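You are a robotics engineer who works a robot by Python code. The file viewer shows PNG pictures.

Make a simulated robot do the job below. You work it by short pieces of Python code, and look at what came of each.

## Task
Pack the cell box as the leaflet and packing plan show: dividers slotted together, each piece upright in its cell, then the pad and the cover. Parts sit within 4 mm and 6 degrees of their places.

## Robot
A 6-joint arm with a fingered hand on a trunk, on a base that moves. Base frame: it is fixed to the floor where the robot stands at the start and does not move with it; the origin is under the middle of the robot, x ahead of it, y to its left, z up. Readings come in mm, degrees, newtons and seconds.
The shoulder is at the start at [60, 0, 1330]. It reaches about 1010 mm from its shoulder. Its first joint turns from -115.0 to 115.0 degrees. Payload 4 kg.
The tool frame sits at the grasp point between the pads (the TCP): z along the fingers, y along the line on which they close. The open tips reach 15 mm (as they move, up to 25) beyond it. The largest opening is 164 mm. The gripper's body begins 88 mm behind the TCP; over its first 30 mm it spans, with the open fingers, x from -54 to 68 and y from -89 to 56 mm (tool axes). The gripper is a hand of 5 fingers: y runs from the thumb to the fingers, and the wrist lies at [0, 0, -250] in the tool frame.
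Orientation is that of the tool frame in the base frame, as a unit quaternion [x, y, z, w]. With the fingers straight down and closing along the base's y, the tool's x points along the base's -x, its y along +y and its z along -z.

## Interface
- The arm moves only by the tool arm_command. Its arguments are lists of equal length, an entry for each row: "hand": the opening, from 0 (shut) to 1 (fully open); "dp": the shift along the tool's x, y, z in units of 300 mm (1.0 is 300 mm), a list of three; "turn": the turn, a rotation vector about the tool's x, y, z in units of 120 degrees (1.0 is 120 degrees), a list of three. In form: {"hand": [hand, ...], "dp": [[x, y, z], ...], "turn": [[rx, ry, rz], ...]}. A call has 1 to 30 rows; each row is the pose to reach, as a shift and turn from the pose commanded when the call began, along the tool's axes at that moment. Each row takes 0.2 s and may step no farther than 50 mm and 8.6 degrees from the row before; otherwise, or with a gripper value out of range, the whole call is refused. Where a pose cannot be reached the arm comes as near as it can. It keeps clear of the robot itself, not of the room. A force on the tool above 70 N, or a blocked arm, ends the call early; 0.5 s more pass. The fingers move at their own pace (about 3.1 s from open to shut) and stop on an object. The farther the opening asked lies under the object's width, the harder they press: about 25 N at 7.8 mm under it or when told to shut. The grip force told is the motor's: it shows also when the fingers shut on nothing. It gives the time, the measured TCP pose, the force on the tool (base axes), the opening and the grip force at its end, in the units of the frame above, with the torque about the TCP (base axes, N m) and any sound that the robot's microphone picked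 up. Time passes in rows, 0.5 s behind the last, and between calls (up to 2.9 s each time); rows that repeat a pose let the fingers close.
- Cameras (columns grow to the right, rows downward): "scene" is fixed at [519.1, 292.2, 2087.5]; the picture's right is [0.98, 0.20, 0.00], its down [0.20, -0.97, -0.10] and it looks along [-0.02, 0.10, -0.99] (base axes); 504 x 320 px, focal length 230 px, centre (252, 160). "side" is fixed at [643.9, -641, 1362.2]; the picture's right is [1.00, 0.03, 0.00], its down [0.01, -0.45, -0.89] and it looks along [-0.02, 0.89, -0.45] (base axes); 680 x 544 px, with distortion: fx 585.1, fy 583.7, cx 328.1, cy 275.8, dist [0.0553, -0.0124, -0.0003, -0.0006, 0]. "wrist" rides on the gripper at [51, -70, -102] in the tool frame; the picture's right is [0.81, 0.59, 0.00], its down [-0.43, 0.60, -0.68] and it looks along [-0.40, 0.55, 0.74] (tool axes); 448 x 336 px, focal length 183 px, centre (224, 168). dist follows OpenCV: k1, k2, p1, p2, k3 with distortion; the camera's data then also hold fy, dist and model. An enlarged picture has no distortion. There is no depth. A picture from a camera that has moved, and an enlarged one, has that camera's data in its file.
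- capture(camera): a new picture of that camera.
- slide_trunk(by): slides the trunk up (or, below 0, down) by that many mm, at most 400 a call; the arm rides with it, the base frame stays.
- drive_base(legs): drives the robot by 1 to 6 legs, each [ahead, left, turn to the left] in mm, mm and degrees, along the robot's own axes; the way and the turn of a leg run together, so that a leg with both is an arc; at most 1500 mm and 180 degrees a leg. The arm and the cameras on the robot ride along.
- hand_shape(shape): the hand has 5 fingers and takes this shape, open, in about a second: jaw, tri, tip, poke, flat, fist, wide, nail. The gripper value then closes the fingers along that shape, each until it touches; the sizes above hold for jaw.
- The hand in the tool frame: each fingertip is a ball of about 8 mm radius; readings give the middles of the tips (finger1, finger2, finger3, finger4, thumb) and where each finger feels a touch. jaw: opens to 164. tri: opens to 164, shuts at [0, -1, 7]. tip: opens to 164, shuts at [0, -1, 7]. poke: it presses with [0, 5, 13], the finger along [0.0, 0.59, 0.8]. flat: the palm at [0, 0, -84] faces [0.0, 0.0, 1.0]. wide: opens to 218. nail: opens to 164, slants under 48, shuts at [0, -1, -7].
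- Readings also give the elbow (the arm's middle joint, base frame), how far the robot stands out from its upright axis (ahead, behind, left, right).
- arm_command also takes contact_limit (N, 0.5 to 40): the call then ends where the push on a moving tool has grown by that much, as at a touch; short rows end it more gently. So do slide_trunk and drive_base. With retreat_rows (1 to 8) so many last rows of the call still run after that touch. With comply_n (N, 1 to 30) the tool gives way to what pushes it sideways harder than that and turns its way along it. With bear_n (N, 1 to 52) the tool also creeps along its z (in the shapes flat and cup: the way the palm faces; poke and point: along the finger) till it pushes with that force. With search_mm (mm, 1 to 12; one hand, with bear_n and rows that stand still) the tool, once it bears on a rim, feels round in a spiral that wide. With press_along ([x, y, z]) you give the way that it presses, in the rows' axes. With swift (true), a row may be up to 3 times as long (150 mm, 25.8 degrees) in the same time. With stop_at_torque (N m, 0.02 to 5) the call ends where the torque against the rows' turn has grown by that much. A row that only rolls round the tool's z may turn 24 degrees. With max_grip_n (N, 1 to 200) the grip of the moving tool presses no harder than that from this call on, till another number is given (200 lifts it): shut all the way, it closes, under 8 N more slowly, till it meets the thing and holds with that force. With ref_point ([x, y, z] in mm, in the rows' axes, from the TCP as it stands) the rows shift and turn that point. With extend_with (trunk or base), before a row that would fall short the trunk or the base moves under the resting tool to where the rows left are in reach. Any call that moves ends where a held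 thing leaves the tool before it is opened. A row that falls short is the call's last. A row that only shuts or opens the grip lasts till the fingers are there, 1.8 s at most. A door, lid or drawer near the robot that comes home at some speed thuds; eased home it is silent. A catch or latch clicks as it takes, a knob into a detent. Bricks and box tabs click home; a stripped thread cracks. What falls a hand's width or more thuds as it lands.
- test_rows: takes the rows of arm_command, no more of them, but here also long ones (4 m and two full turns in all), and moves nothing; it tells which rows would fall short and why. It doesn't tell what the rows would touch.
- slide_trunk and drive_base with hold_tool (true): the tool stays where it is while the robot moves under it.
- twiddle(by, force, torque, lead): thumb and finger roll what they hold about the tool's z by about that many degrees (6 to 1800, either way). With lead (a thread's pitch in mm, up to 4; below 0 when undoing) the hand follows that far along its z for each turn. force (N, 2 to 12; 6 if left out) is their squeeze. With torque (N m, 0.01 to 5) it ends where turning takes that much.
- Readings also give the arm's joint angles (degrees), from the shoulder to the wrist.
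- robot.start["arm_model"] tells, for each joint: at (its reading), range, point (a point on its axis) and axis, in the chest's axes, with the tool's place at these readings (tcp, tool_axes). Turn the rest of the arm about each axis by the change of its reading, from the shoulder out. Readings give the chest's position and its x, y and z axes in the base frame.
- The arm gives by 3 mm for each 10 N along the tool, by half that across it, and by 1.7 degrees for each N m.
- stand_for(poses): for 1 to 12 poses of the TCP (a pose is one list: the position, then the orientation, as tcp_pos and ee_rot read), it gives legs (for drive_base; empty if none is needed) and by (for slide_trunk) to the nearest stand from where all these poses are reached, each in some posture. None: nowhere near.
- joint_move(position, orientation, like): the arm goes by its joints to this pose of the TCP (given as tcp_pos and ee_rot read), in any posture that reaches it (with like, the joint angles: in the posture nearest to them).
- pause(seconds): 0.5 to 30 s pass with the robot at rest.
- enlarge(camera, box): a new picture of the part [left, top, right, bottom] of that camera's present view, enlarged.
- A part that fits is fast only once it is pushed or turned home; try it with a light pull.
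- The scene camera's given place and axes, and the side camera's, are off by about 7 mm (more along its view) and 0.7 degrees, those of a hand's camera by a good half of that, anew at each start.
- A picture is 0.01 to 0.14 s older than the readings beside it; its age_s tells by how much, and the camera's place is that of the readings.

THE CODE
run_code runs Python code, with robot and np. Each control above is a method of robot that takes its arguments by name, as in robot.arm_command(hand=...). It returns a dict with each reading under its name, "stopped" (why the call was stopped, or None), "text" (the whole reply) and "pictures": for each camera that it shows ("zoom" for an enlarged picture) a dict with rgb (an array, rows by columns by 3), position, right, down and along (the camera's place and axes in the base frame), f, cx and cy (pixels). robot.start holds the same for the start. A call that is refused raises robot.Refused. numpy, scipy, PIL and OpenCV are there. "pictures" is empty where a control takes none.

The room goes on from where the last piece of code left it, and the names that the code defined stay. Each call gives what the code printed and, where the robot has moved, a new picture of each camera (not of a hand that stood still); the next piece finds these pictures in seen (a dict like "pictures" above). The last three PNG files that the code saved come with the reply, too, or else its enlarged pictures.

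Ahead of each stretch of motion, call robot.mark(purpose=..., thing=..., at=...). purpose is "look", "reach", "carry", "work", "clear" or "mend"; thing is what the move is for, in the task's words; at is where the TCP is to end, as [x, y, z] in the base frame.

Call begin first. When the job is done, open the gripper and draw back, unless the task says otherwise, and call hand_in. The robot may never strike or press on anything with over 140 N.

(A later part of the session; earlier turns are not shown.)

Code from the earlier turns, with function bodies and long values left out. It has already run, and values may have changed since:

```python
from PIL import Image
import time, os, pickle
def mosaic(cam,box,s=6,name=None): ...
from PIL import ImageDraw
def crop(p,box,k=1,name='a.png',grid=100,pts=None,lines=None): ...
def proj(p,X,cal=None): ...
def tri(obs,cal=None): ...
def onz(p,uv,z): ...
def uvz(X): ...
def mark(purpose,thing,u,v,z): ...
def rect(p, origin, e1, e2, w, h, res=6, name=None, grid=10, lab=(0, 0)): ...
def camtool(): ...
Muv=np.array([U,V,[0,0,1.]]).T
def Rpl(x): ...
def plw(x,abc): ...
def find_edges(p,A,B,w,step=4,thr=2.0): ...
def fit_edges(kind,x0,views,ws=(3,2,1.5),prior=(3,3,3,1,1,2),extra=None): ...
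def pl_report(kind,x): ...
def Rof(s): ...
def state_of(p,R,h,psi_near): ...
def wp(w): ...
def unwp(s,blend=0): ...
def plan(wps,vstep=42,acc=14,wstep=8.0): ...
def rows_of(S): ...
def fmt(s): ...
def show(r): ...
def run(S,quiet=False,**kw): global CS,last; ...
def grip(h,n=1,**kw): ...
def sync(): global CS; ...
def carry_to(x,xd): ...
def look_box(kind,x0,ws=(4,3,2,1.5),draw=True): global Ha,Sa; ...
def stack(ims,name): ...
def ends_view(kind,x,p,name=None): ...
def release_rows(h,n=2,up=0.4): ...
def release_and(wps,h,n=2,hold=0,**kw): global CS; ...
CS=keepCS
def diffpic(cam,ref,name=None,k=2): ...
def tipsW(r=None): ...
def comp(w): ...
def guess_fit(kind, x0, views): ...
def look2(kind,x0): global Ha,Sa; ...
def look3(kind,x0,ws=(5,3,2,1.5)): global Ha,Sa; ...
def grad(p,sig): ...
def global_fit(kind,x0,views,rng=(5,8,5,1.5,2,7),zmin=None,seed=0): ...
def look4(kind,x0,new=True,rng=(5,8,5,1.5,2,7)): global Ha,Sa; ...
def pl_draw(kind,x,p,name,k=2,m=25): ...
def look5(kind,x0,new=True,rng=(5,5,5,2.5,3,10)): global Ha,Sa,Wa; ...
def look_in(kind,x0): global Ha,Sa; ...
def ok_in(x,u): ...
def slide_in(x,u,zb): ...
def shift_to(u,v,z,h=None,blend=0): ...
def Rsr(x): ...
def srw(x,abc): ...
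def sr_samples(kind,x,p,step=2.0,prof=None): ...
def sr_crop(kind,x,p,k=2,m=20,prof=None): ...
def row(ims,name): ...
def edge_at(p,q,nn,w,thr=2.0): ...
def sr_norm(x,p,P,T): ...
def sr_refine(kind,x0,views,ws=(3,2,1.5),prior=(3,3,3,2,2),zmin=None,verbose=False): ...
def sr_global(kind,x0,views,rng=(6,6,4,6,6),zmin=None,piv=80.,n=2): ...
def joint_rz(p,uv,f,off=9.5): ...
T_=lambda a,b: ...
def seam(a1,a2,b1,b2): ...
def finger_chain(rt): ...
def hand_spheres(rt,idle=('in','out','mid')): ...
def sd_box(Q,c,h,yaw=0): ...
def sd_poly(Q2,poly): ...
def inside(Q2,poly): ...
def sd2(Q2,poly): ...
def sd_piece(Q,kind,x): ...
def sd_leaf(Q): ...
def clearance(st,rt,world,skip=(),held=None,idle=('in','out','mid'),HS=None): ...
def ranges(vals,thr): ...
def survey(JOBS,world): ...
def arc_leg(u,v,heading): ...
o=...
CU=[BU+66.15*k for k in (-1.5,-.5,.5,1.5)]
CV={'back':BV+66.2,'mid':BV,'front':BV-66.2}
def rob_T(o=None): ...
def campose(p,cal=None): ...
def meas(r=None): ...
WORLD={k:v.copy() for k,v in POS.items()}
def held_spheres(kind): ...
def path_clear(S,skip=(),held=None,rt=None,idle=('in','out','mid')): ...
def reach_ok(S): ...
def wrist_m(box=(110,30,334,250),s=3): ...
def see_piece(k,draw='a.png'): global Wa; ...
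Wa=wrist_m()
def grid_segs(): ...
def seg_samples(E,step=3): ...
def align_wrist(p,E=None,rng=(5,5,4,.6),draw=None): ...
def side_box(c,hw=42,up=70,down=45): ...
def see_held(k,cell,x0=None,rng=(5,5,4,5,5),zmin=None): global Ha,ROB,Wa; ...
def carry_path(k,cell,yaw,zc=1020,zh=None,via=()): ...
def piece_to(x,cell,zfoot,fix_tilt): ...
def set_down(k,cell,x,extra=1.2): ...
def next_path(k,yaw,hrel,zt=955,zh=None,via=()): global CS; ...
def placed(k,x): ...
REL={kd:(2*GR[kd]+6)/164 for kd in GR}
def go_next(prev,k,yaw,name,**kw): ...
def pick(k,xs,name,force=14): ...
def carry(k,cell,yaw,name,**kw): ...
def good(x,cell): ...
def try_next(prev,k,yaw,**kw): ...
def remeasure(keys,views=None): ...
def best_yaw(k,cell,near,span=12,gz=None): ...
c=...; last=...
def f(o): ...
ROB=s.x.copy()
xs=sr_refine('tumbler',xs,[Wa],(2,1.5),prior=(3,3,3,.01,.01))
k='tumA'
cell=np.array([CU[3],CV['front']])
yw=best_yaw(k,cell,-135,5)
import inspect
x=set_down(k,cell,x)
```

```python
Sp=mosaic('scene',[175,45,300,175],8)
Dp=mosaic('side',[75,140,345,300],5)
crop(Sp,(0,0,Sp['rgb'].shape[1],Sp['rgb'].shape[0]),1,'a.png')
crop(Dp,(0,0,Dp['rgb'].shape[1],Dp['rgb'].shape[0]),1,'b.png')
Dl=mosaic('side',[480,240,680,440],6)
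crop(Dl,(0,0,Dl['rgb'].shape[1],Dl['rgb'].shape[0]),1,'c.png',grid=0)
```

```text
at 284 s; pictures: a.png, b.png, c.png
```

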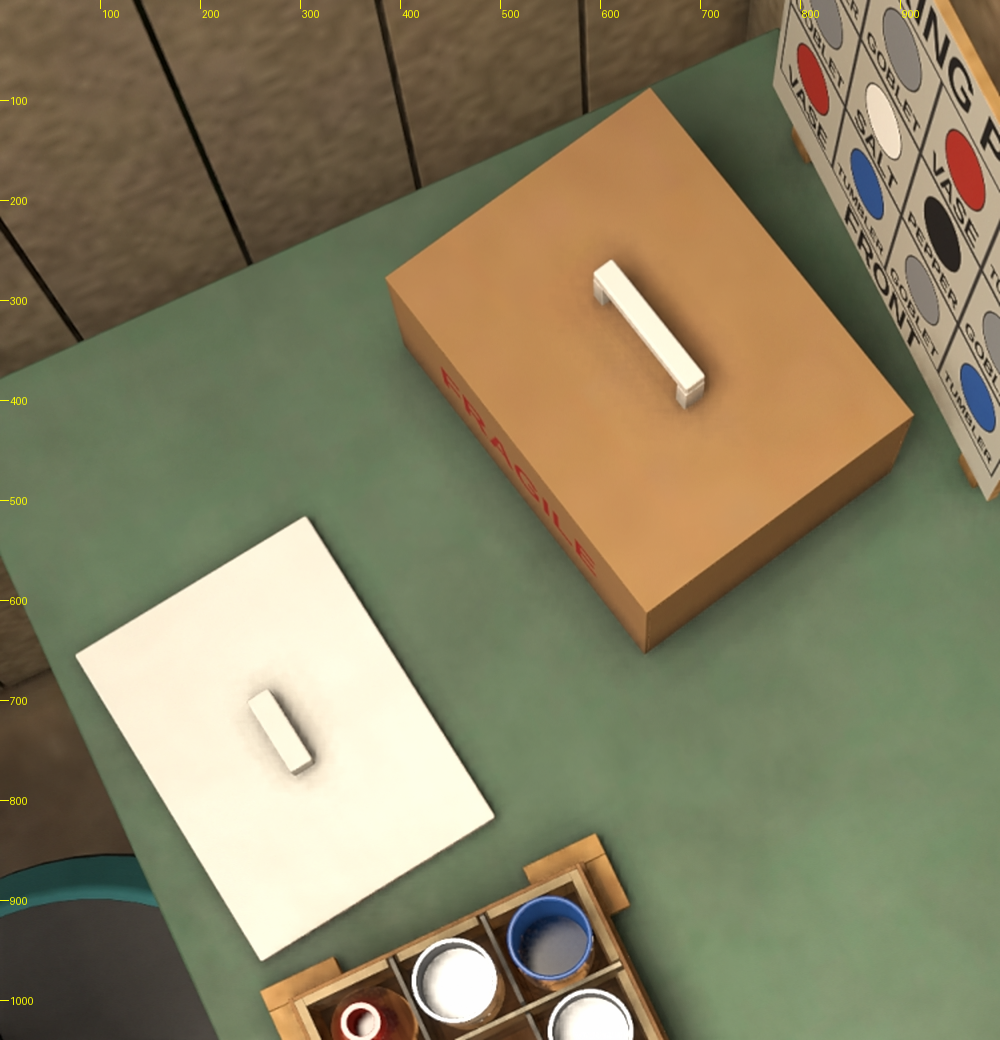

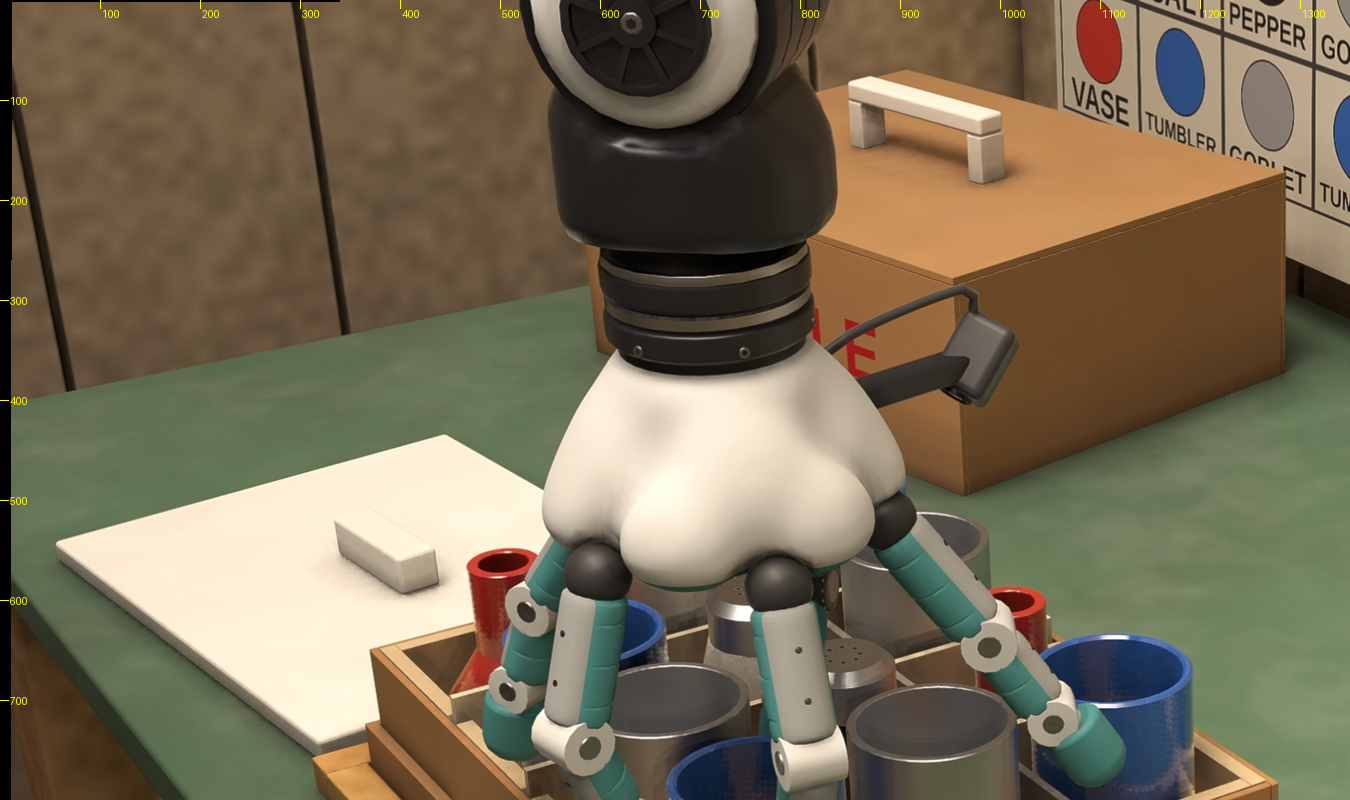

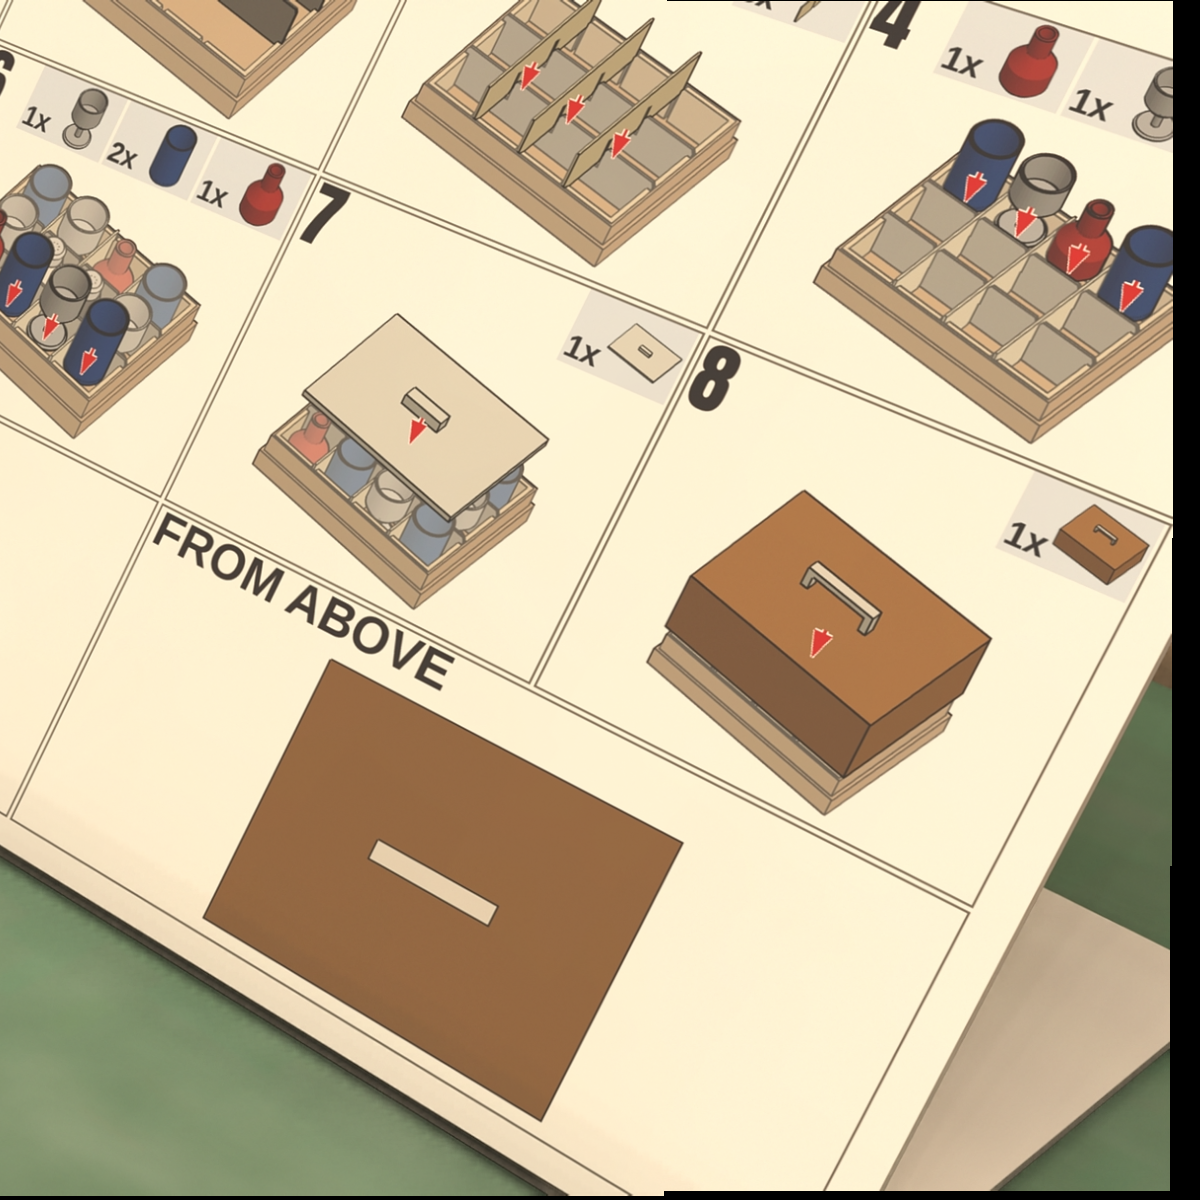

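```python
def T2(s,d): 
    X=tri([(Sp,s),(Dp,d)]); return uvz(X).round(1), (proj(Sp,X)-s).round(1),(proj(Dp,X)-d).round(1)
print('pad FL',T2((75.5,655),(56,542)))
print('pad BL',T2((306,516),(445,435)))
for n,s in dict(FR=(261,960),BR=(494,817)).items(): print(n,uvz(onz(Sp,s,832)).round(1))
print('padH FL',T2((248,702),(335,521)))
print('padH FR',T2((293,771),(401,563)))
print('padH BR',T2((313,759),(436,552)))
print('cov FR',T2((647,612),(955,279)))
print('cov BR',T2((913,414),(1285,173)))
print('cov BL',T2((650,88),(906,70)))
print('cov FR bot',T2((646,653),(965,495)))
print('cH FL',T2((594,273),(849,82)))
print('cH BL',T2((611,260),(870,76)))
print('cH FR',T2((686,391),(981,120)))
print('cH BR',T2((704,377),(1001,113)))
crop(Dp,(300,480,480,620),6,'a.png',grid=20)
crop(Dp,(830,50,1030,200),6,'b.png',grid=20)
crop(Sp,(220,670,340,790),7,'c.png',grid=20)
```

```text
pad FL (array([-384.8,  380.6,  832.3]), array([ 0.2, -0. ]), array([-0.4, -0. ]))
pad BL (array([-407.4,  569.8,  831.5]), array([-0.1,  0. ]), array([0.1, 0. ]))
FR [-130.4  410.4  832. ]
BR [-152.   599.2  832. ]
padH FL (array([-296.2,  478.5,  848.9]), array([-0.,  0.]), array([0.1, 0. ]))
padH FR (array([-238.5,  486.5,  847.9]), array([-0.2,  0. ]), array([0.4, 0. ]))
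padH BR (array([-240.1,  502.6,  848.2]), array([-0.2,  0. ]), array([0.3, 0. ]))
cov FR (array([-214.1,  746.9,  928.7]), array([0.6, 0. ]), array([-0.9,  0. ]))
cov BR (array([-259.9,  964. ,  928.1]), array([0.3, 0. ]), array([-0.4,  0. ]))
cov BL (array([-542. ,  905.2,  928.8]), array([-0.1, -0. ]), array([ 0.1, -0. ]))
cov FR bot (array([-214.5,  747. ,  822.6]), array([-0.1, -0. ]), array([ 0.2, -0. ]))
cH FL (array([-424.3,  808.4,  963.2]), array([0.3, 0. ]), array([-0.3, -0. ]))
cH BL (array([-427.4,  822.2,  963.5]), array([0.3, 0. ]), array([-0.4,  0. ]))
cH FR (array([-326.6,  828.3,  962.6]), array([0.9, 0.1]), array([-1.1,  0. ]))
cH BR (array([-330.2,  842.3,  963. ]), array([0.1, 0. ]), array([-0.2,  0. ]))
at 284 s; pictures: a.png, b.png, c.png
```

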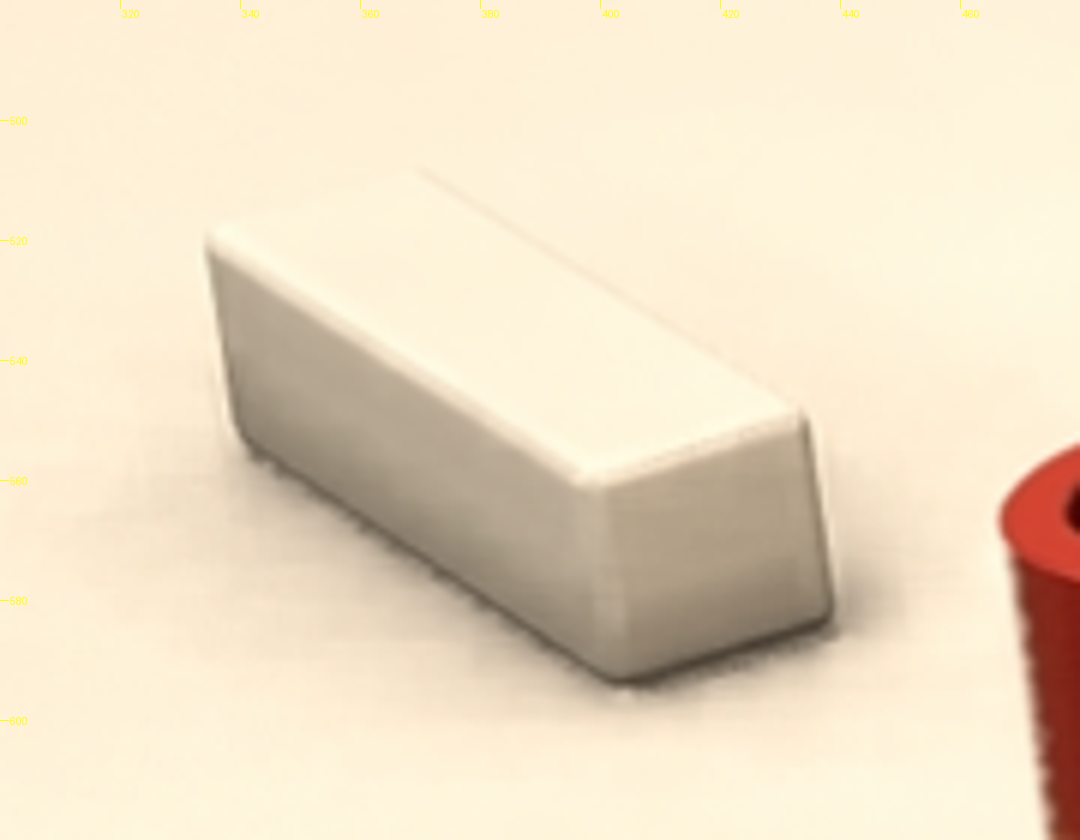

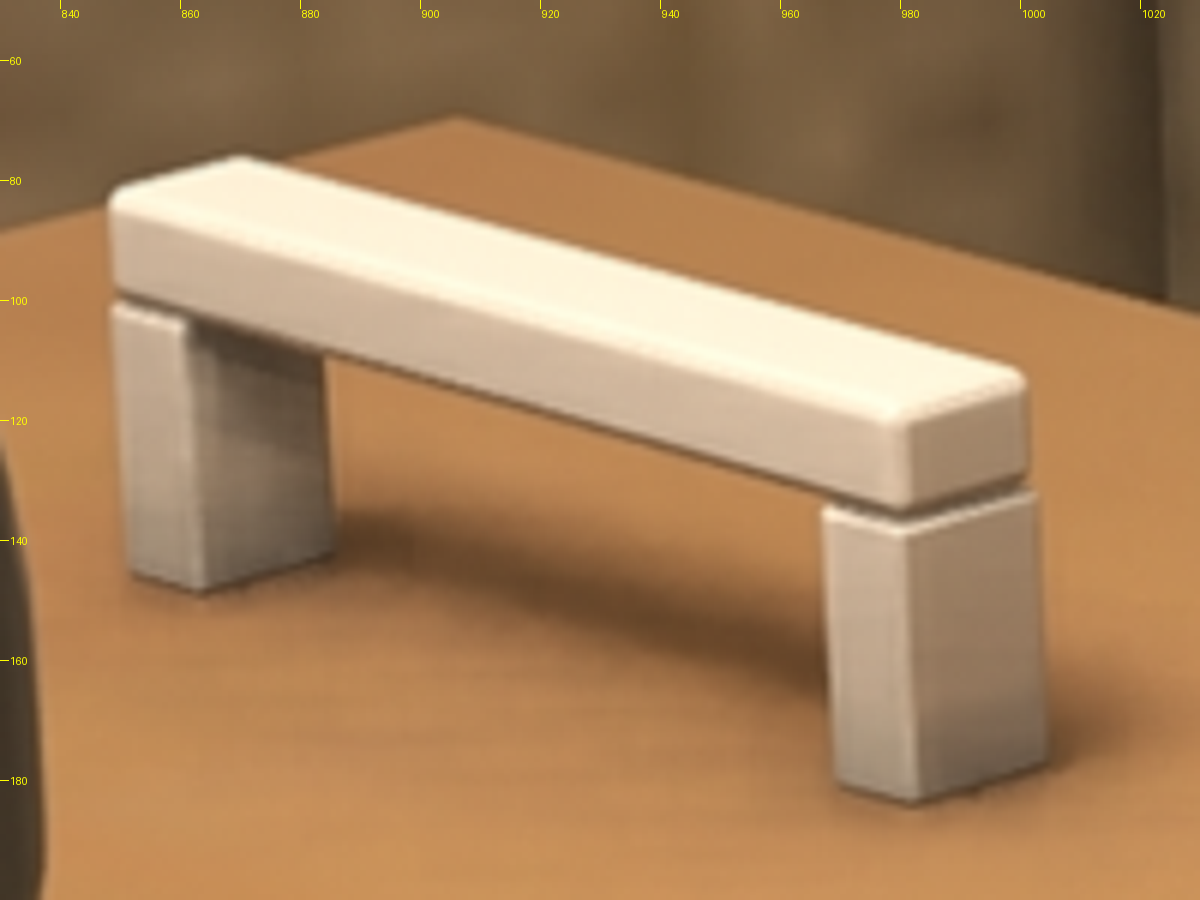

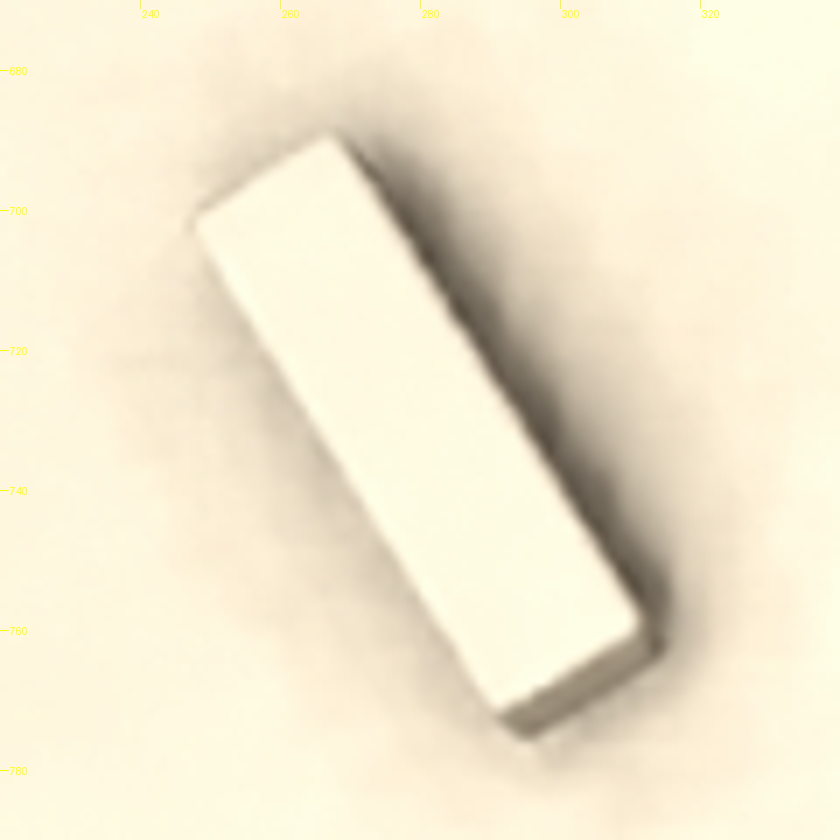

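```python
placed(k,x)
PADC=np.array([-268.4,490.2]); PADY=6.7
def gp(c,yaw,off=1.4): 
    a=np.radians(yaw); return c+off*np.array([-np.sin(a),np.cos(a)])
g=gp(PADC,PADY); m=meas(); mu=uvz(m[:3]); cu=uvz(CS[:3])
h=REL['tumbler']
wps=[(cu[0],cu[1],968,-135,h,(14,60)),(-60,520,985,-55,0.28,120),(g[0],g[1],965,PADY,0.22,(70,55)),(g[0],g[1],874,PADY,0.22)]
S0_=release_rows(h,2); keep=CS.copy(); CS=S0_[-1].copy(); S=plan(wps); print(path_clear(S[2:],skip=('tumA',))); CS=keep
print(len(S)); print(reach_ok(np.vstack([S0_,S])))
for s in S: print(fmt(s), round(s[4],2), clearance(s,s[4]*82+8,WORLD,(),None,('in','out','mid')))
```

```text
(9.6, 'gobD', '(143.1 465.3 940.8 | yaw -132.61 tilt 0.08 0.05)')
24
every row is in reach
(149.2 463.7 924.4 | yaw -134.90 tilt 0.12 0.08) 0.37 (np.float64(-0.58804752574029), 'tumA')
(149.2 463.7 945.5 | yaw -134.95 tilt 0.06 0.04) 0.37 (np.float64(11.378547611243462), 'tumA')
(137.0 467.0 964.9 | yaw -130.33 tilt 0.01 0.01) 0.37 (np.float64(28.394388012120853), 'tumA')
(116.5 472.5 969.8 | yaw -122.50 tilt 0.00 0.00) 0.36 (np.float64(33.09537590868496), 'gobD')
(96.0 478.0 972.3 | yaw -114.67 tilt 0.00 0.00) 0.35 (np.float64(35.79505795184346), 'tumA')
(75.6 483.5 974.0 | yaw -106.84 tilt 0.00 0.00) 0.34 (np.float64(37.28323358996745), 'gobD')
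(55.1 489.0 975.6 | yaw -99.01 tilt 0.00 0.00) 0.33 (np.float64(38.94652080594831), 'gobD')
(34.4 494.2 977.2 | yaw -91.18 tilt 0.00 0.00) 0.32 (np.float64(40.45284485907662), 'gobD')
(13.2 498.7 978.3 | yaw -83.35 tilt 0.00 0.00) 0.31 (np.float64(41.89599344417498), 'tumD')
(-8.4 502.5 979.2 | yaw -75.52 tilt 0.00 0.00) 0.3 (np.float64(42.71027908780107), 'tumD')
(-30.5 505.5 979.7 | yaw -67.69 tilt 0.00 0.00) 0.3 (np.float64(43.99270394377457), 'tumD')
(-53.1 507.7 979.9 | yaw -59.86 tilt 0.00 0.00) 0.29 (np.float64(43.75559689766699), 'gobC')
(-76.4 509.0 979.6 | yaw -52.03 tilt 0.00 0.00) 0.28 (np.float64(43.48960253638957), 'gobC')
(-100.2 509.4 978.9 | yaw -44.20 tilt 0.00 0.00) 0.27 (np.float64(42.7938203392883), 'gobC')
(-124.7 508.8 977.7 | yaw -36.37 tilt 0.00 0.00) 0.26 (np.float64(45.4180114393981), 'gobC')
(-149.9 507.1 976.1 | yaw -28.54 tilt 0.00 0.00) 0.25 (np.float64(48.754579954342645), 'vase2')
(-175.9 504.2 973.9 | yaw -20.71 tilt 0.00 0.00) 0.25 (np.float64(54.157133335534326), 'vase2')
(-202.4 500.6 971.3 | yaw -12.88 tilt 0.00 0.00) 0.24 (np.float64(62.72010765346286), 'vase2')
(-228.8 497.0 965.6 | yaw -5.05 tilt 0.00 0.00) 0.23 (np.float64(70.88413624166218), 'vase2')
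(-255.1 493.4 949.2 | yaw 2.70 tilt 0.00 0.00) 0.22 (np.float64(75.5739940315087), 'box')
(-268.1 491.7 918.8 | yaw 6.56 tilt 0.00 0.00) 0.22 (np.float64(56.01624926158816), 'pad')
(-268.6 491.6 894.5 | yaw 6.70 tilt 0.00 0.00) 0.22 (np.float64(31.71426918369634), 'pad')
(-268.6 491.6 879.6 | yaw 6.70 tilt 0.00 0.00) 0.22 (np.float64(16.783158022279917), 'pad')
(-268.6 491.6 874.0 | yaw 6.70 tilt 0.00 0.00) 0.22 (np.float64(11.2), 'pad')
at 284 s; pictures: scene, wrist, side
```

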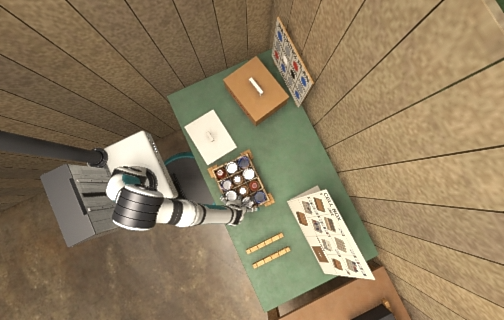

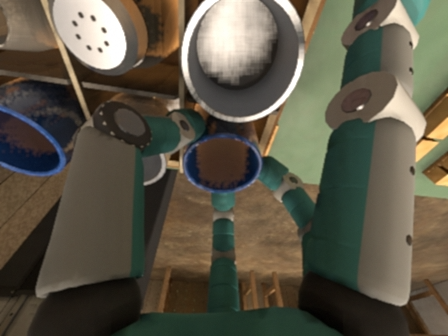

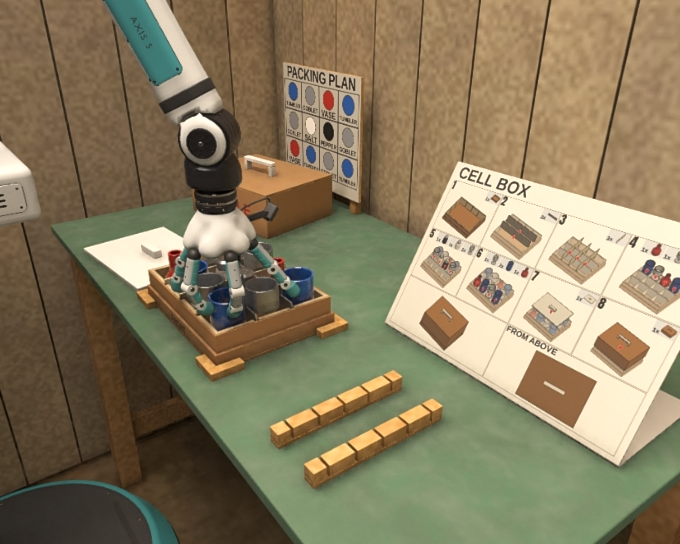

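```python
mark('clear','tumbler',cu[0],cu[1],955)
release_and([(cu[0],cu[1],955,-135,h)],h)
assert not last['stopped']
wps=[(-60,520,985,-55,0.28,140),(g[0],g[1],965,PADY,0.22,(70,55)),(g[0],g[1],874,PADY,0.22)]
S=plan(wps); pc=path_clear(S); print(pc); assert pc[0]>8
mark('reach','pad',g[0],g[1],849)
run(S)
```

```text
t 286.9 meas (150.1 464.9 956.5 | yaw -135.04 tilt 0.11 0.13) cmd (149.2 463.7 955.0 | yaw -135.00 tilt 0.00 0.00) F [ 0.  -0.3 -0.3] T [-0.02  0.04  0.03] w 61.4 g 0.1 stop None
    fingertips: [[110.1, -35.8, -8.1], [21.1, 30.5, 5.6], [-22.1, 31.7, 6.6], [-112.6, -36.9, -10.4], [0.0, -38.0, 5.5]]
    joint angles: [43.7, 22.6, 0.0, 126.3, 0.6, 31.0, 91.7]
(11.2, 'pad', '(-268.6 491.6 874.0 | yaw 6.70 tilt 0.00 0.00)')
t 292.2 meas (-267.3 495.4 875.8 | yaw 6.56 tilt -0.09 -0.22) cmd (-268.6 491.6 874.0 | yaw 6.70 tilt 0.00 0.00) F [-0.3  0.5  0.5] T [-0.    0.03  0.01] w 36.0 g 0.2 stop None
    fingertips: [[112.5, -37.6, -10.8], [15.5, 21.5, 6.9], [-15.5, 21.4, 7.0], [-112.6, -36.9, -10.4], [0.3, -26.0, 6.9]]
    joint angles: [-21.4, 30.9, 0.0, 133.6, 0.0, 15.6, 15.7]
at 292 s; pictures: scene, wrist, side
```

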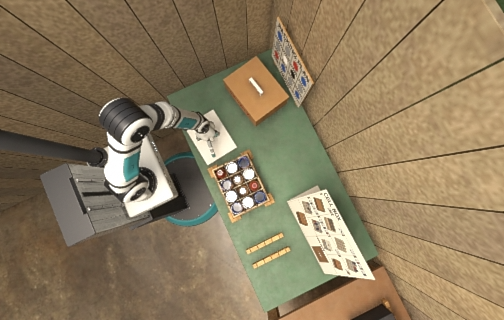

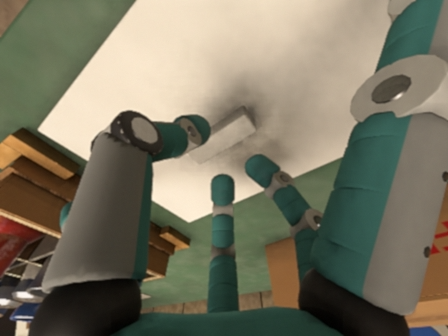

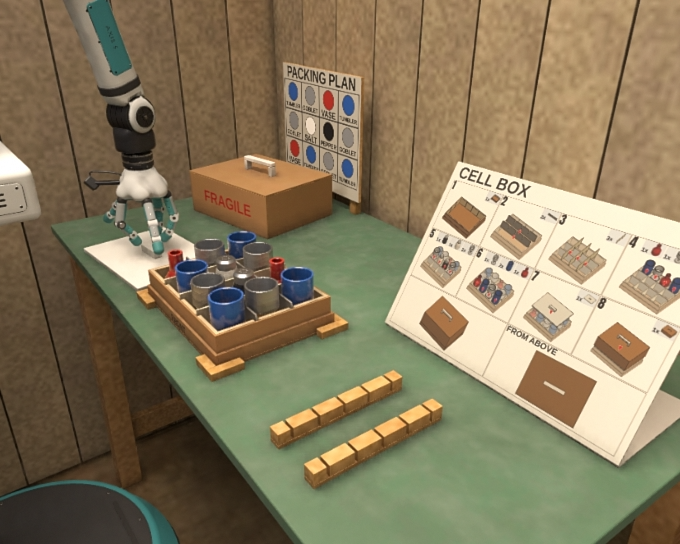

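```python
print(WORLD.keys())
Sb=mosaic('scene',[200,145,284,225],12); Db=mosaic('side',[130,220,355,390],6)
print(PLACE if 'PLACE' in globals() else '')
im=rect(Sb,(-100,645,921.3),(1,0,0),(0,-1,0),305,235,4,True)
d=ImageDraw.Draw(im)
for cv_ in CV.values():
    for cu_ in CU:
        px,py=(cu_+100)*4,(645-cv_)*4
        d.line([(px-8,py),(px+8,py)],fill=(255,0,255)); d.line([(px,py-8),(px,py+8)],fill=(255,0,255))
        d.ellipse([px-16,py-16,px+16,py+16],outline=(0,255,0))
im.save('b.png')
crop(Db,(0,0,Db['rgb'].shape[1],Db['rgb'].shape[0]),1,'c.png')
```

```text
dict_keys(['vase1', 'vase2', 'gobA', 'gobB', 'gobC', 'tumA', 'tumC', 'salt', 'pepper', 'tumD', 'gobD', 'tumB'])
at 292 s; pictures: b.png, c.png
```

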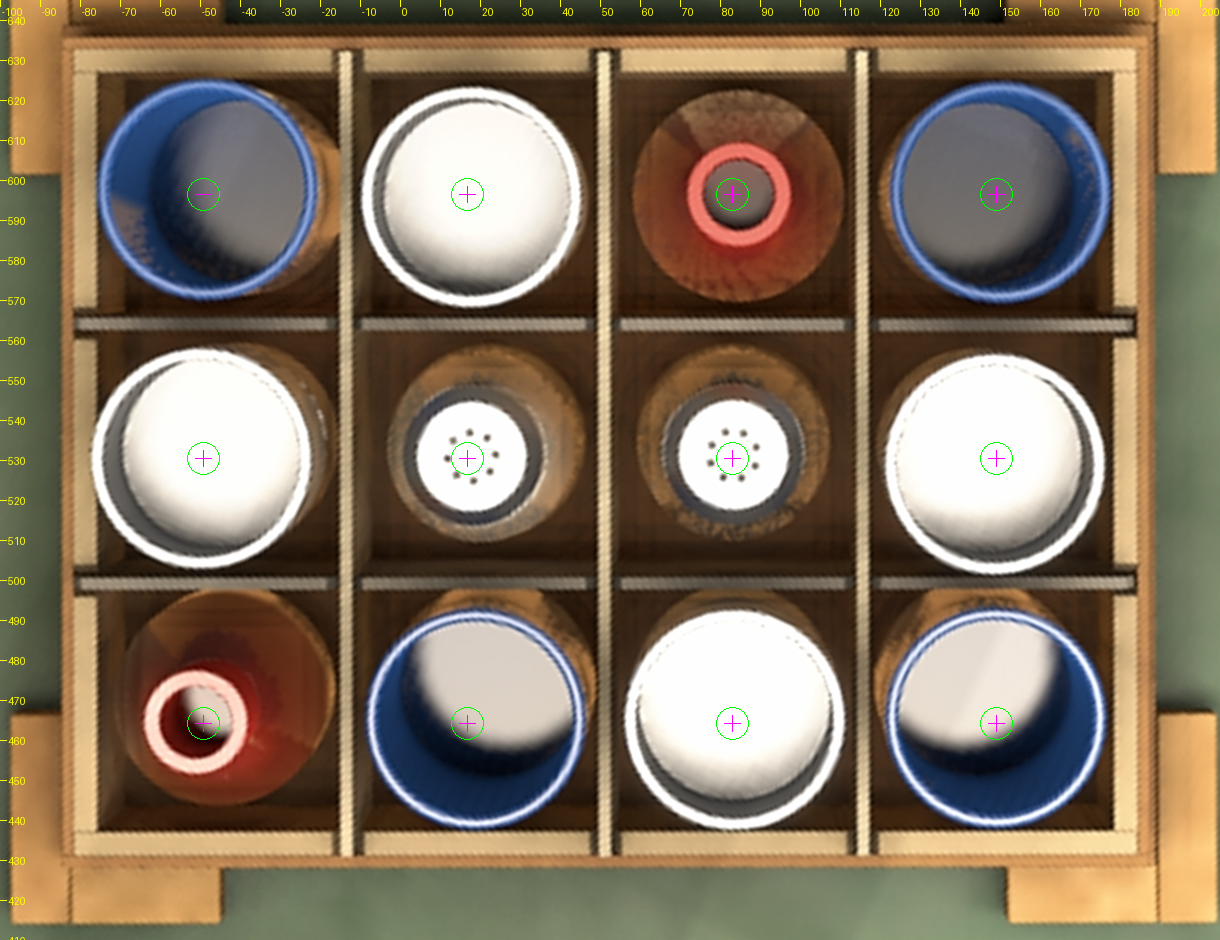

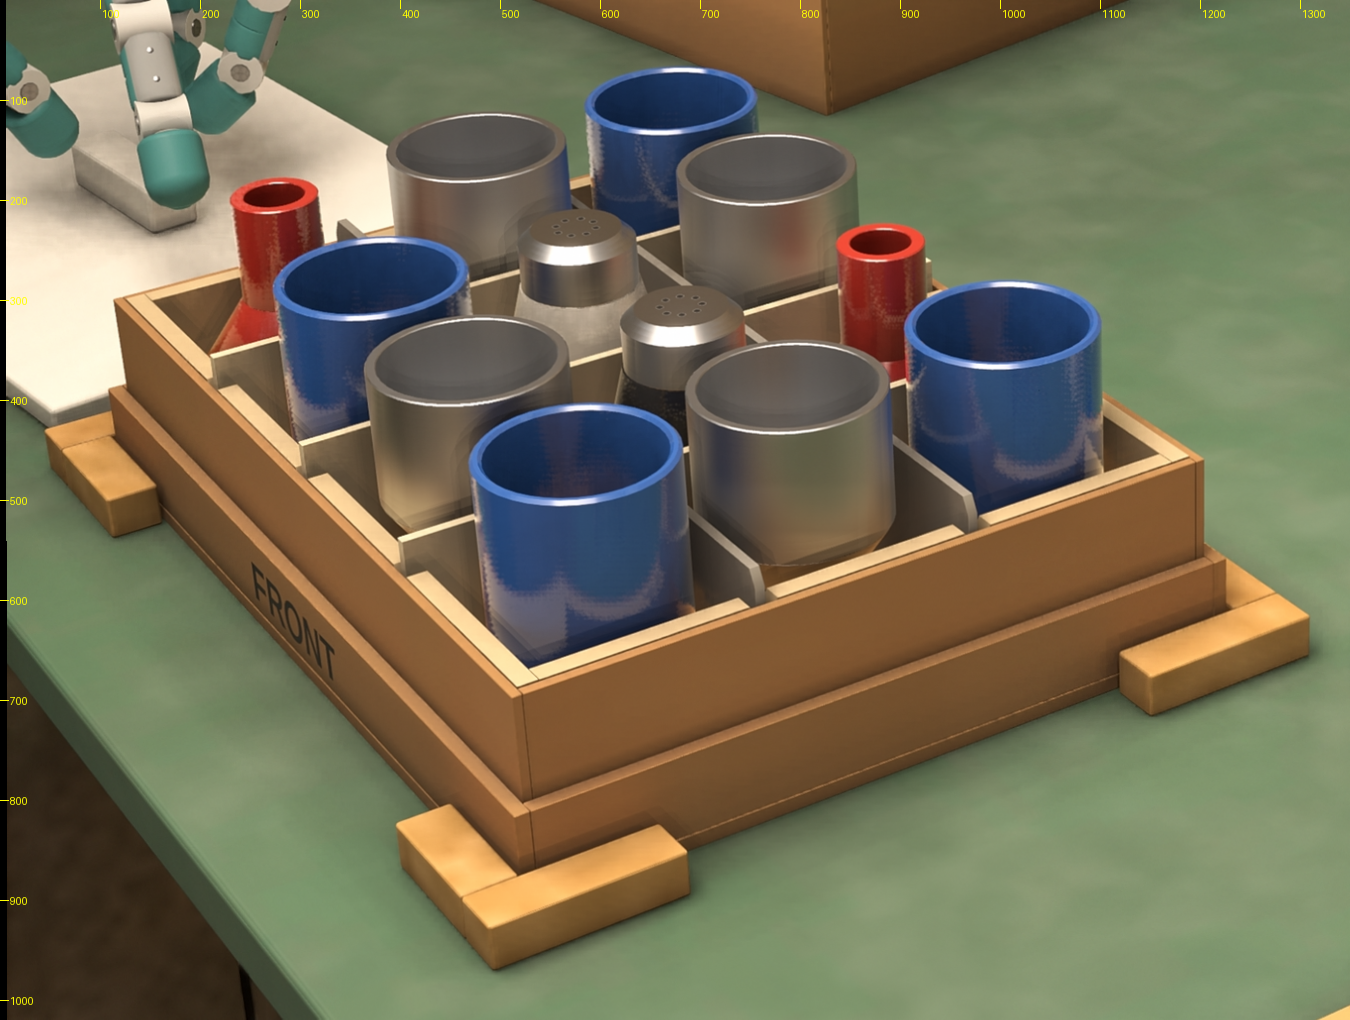

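```python
def rectE(hu,hv,z,sides='FRBL'):
    c=dict(F=((-hu,-hv,z),(hu,-hv,z)),R=((hu,-hv,z),(hu,hv,z)),B=((hu,hv,z),(-hu,hv,z)),L=((-hu,hv,z),(-hu,-hv,z)))
    return [c[s] for s in sides]
def W_(x,P): return (np.asarray(P,float)@Rpl(np.array(x,float)).T+np.array(x[:3]))@Muv.T
def draw_model(p,x,E,box=None,k=1,col=(0,255,255),step=4):
    P,T=seg_samples(np.array(E,float),step); q=proj(p,W_(x,P)); oc,Rc=campose(p); q=q[(W_(x,P)-oc)@Rc[:,2]>10]
    if box is None: box=(0,0,p['rgb'].shape[1],p['rgb'].shape[0])
    im=Image.fromarray(p['rgb']).crop(box); im=im.resize((int(im.width*k),int(im.height*k)),Image.BICUBIC); d=ImageDraw.Draw(im)
    for a,b in q:
        a,b=(a-box[0])*k,(b-box[1])*k; d.ellipse([a-1,b-1,a+.5,b+.5],fill=col)
    return im
PADE=rectE(128,95.2,0)+rectE(29,8,16.8)+rectE(29,8,0,'FL')
xp=np.array([-268.6,490.1,832,6.7,0,0])
Wq=wrist_m((0,0,448,336),3)
draw_model(Wq,xp,PADE).save('a.png')
```

```text
at 292 s; pictures: a.png
```

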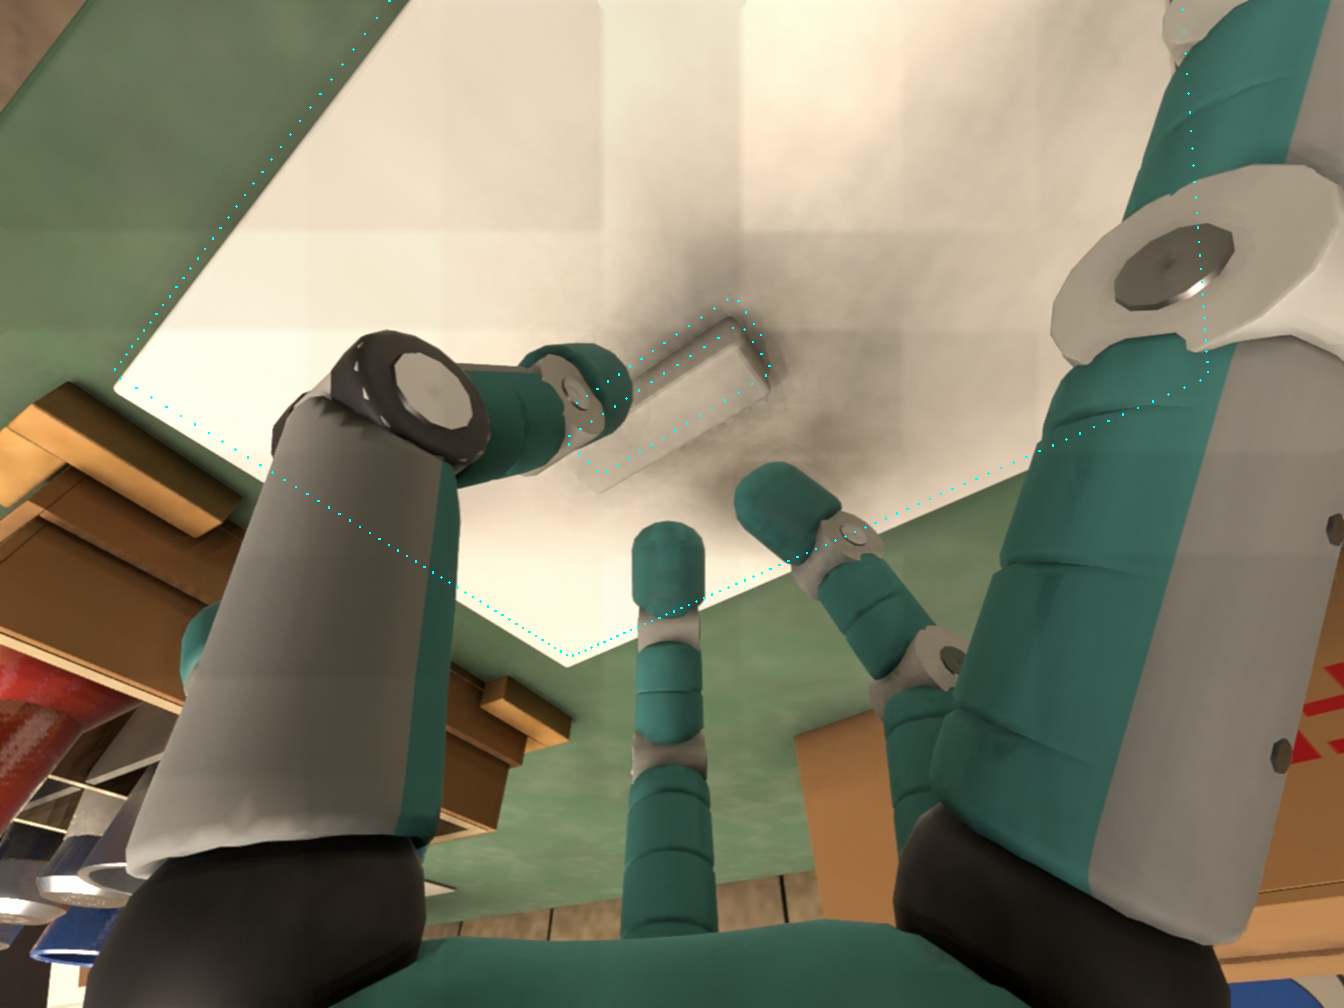

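```python
def segs_uvz(x,E): return np.array([[uvz(W_(x,a)),uvz(W_(x,b))] for a,b in E])
c=robot.capture(camera='wrist'); print(c['time'] if 'time' in c else '', c['pictures']['wrist']['position'], Wq['position'], last['pictures']['wrist']['position'])
print(ROB, fmt(meas()), uvz(np.array(last['tcp_pos'])))
Wq['rob']=ROB.copy()
o=align_wrist(Wq,segs_uvz(xp,PADE),rng=(8,8,6,1.5)); print(o.round(2))
draw_model(Wq,xp,PADE).save('a.png')
Dh=mosaic('side',[80,190,210,290],8)
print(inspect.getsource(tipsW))
crop(Dh,(0,0,Dh['rgb'].shape[1],Dh['rgb'].shape[0]),1,'b.png',pts=proj(Dh,tipsW()))
```

```text
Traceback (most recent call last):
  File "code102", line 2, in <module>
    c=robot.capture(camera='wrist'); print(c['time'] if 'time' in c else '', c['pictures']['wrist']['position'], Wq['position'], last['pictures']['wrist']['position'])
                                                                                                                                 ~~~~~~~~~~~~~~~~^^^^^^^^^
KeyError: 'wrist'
at 292 s; pictures: none, as the robot has not moved
```

```python
print(c['pictures']['wrist']['position'], Wq['position'])
print(ROB, fmt(meas()), uvz(np.array(last['tcp_pos'])))
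Wq['rob']=ROB.copy()
o=align_wrist(Wq,segs_uvz(xp,PADE),rng=(8,8,6,1.5)); print(o.round(2))
draw_model(Wq,xp,PADE).save('a.png')
Dh=mosaic('side',[80,190,210,290],8)
crop(Dh,(0,0,Dh['rgb'].shape[1],Dh['rgb'].shape[0]),1,'b.png',pts=proj(Dh,tipsW()))
```

```text
[146.4 500.8 975.3] [146.4 500.8 975.3]
[ 0.23226902 -0.05874832  0.00879084 -0.08112396] (-267.3 495.4 875.8 | yaw 6.56 tilt -0.09 -0.22) [-267.2460674   494.43239119  874.6       ]
[-3.13 -2.58 -2.92  0.02]
at 292 s; pictures: a.png, b.png
```

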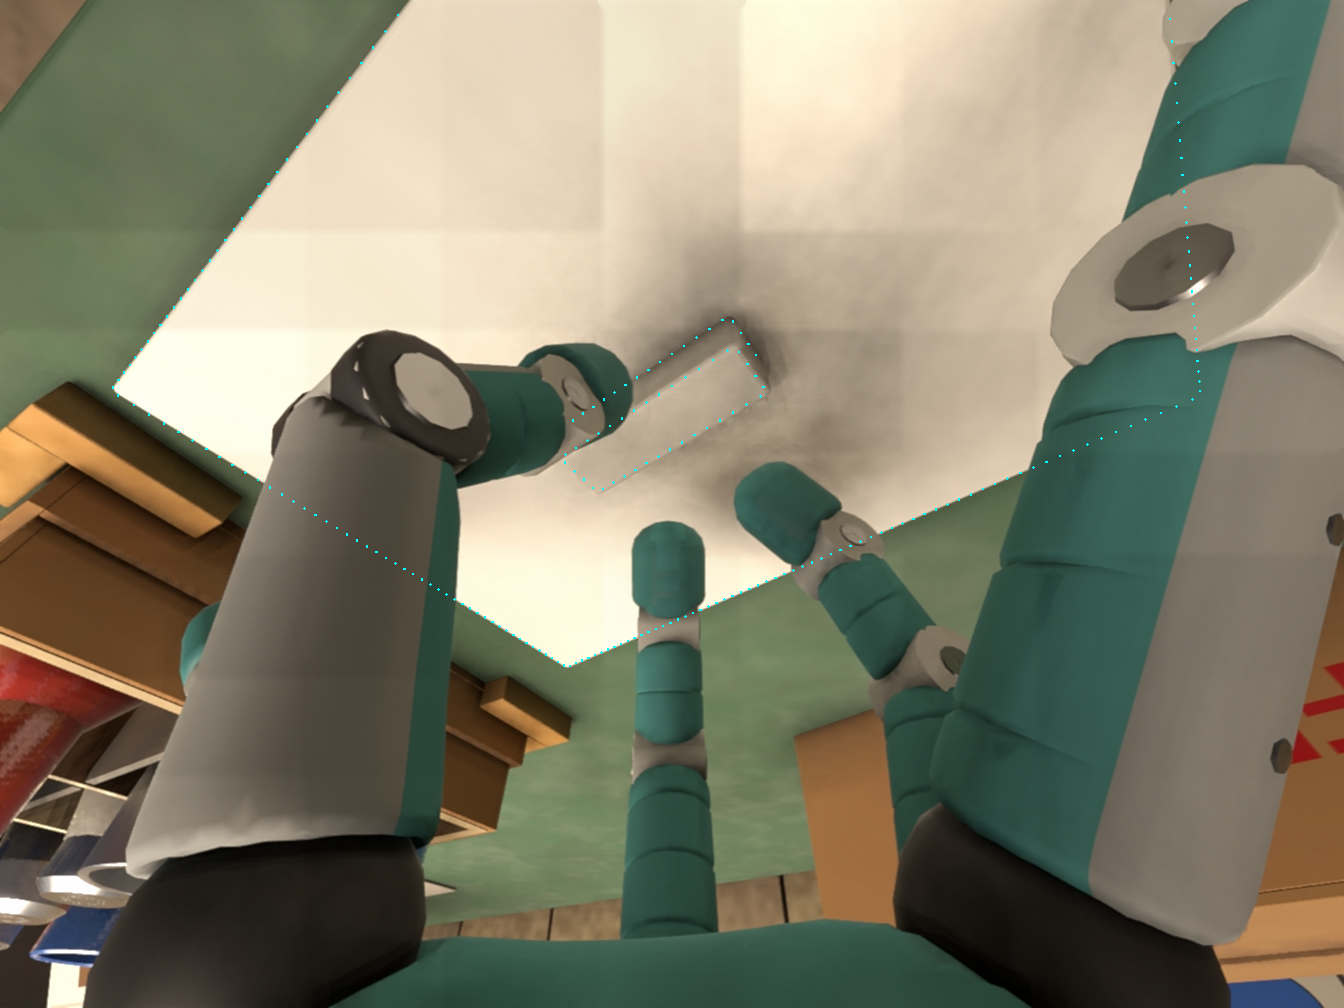

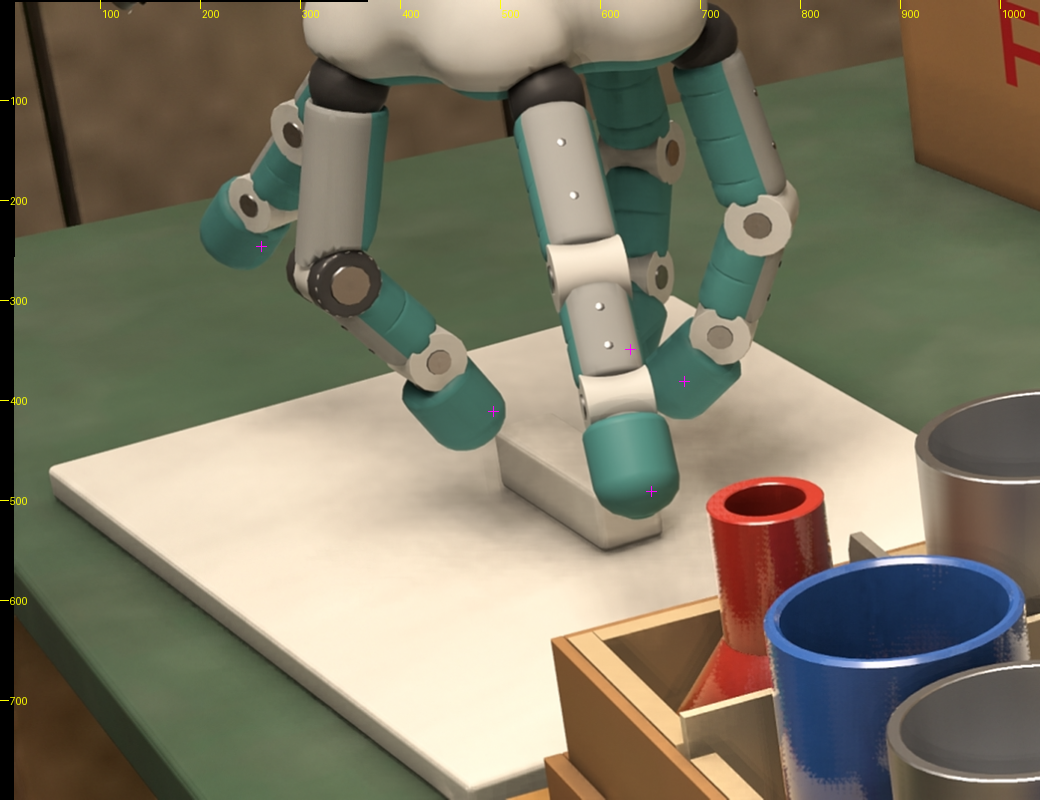

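```python
ROB_box=ROB.copy(); ROB[:]=o; print(fmt(meas()))
w=shift_to(g[0],g[1],849.6); print(w)
s1=wp(w); S=[CS+(s1-CS)*np.array([a,a,b,1,1,1,1]) for a,b in ((.6,.2),(1,.45),(1,.7),(1,.9),(1,1))]
mark('reach','pad',g[0],g[1],849.6)
run(S,contact_limit=5)
if not last['stopped']:
    grip(0.0,2,max_grip_n=18)
```

```text
(-270.6 492.3 872.8 | yaw 6.66 tilt -0.09 -0.22)
(np.float64(-266.530031287045), np.float64(490.85145358203346), np.float64(850.7685301688854), np.float64(6.700000000000003), np.float64(0.22), 0, (np.float64(0.0), np.float64(0.0)))
t 293.6 meas (-268.5 492.1 848.9 | yaw 6.68 tilt -0.15 -0.20) cmd (-266.5 490.9 850.8 | yaw 6.70 tilt 0.00 0.00) F [0.4 0.3 0.1] T [ 0.01  0.   -0.01] w 36.0 g 0.1 stop None
    fingertips: [[112.5, -37.6, -10.8], [15.5, 21.5, 6.9], [-15.5, 21.2, 7.3], [-112.6, -36.9, -10.4], [0.3, -26.0, 6.9]]
    joint angles: [-21.3, 34.8, 0.0, 132.8, 0.0, 12.5, 15.5]
t 295.5 meas (-268.5 492.1 849.0 | yaw 6.67 tilt -0.15 -0.20) cmd (-266.5 490.9 850.8 | yaw 6.70 tilt 0.00 0.00) F [-0.3 -0.2 -0.6] T [0.01 0.02 0.01] w 17.2 g 18.1 stop None
    mean force: [0.07, -0.1, 0.12]
    fingertips: [[98.4, -32.1, -0.1], [8.3, 12.9, 6.2], [-8.1, 12.7, 5.6], [-97.8, -31.4, 1.0], [0.5, -15.4, 6.2]]
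    touch: [-, [8.9, 7.1, 6.0], [-8.2, 7.8, 6.4], -, [0.2, -11.5, 5.4]]
    joint angles: [-21.3, 34.8, 0.0, 132.8, 0.0, 12.5, 15.5]
at 296 s; pictures: scene, wrist, side
```

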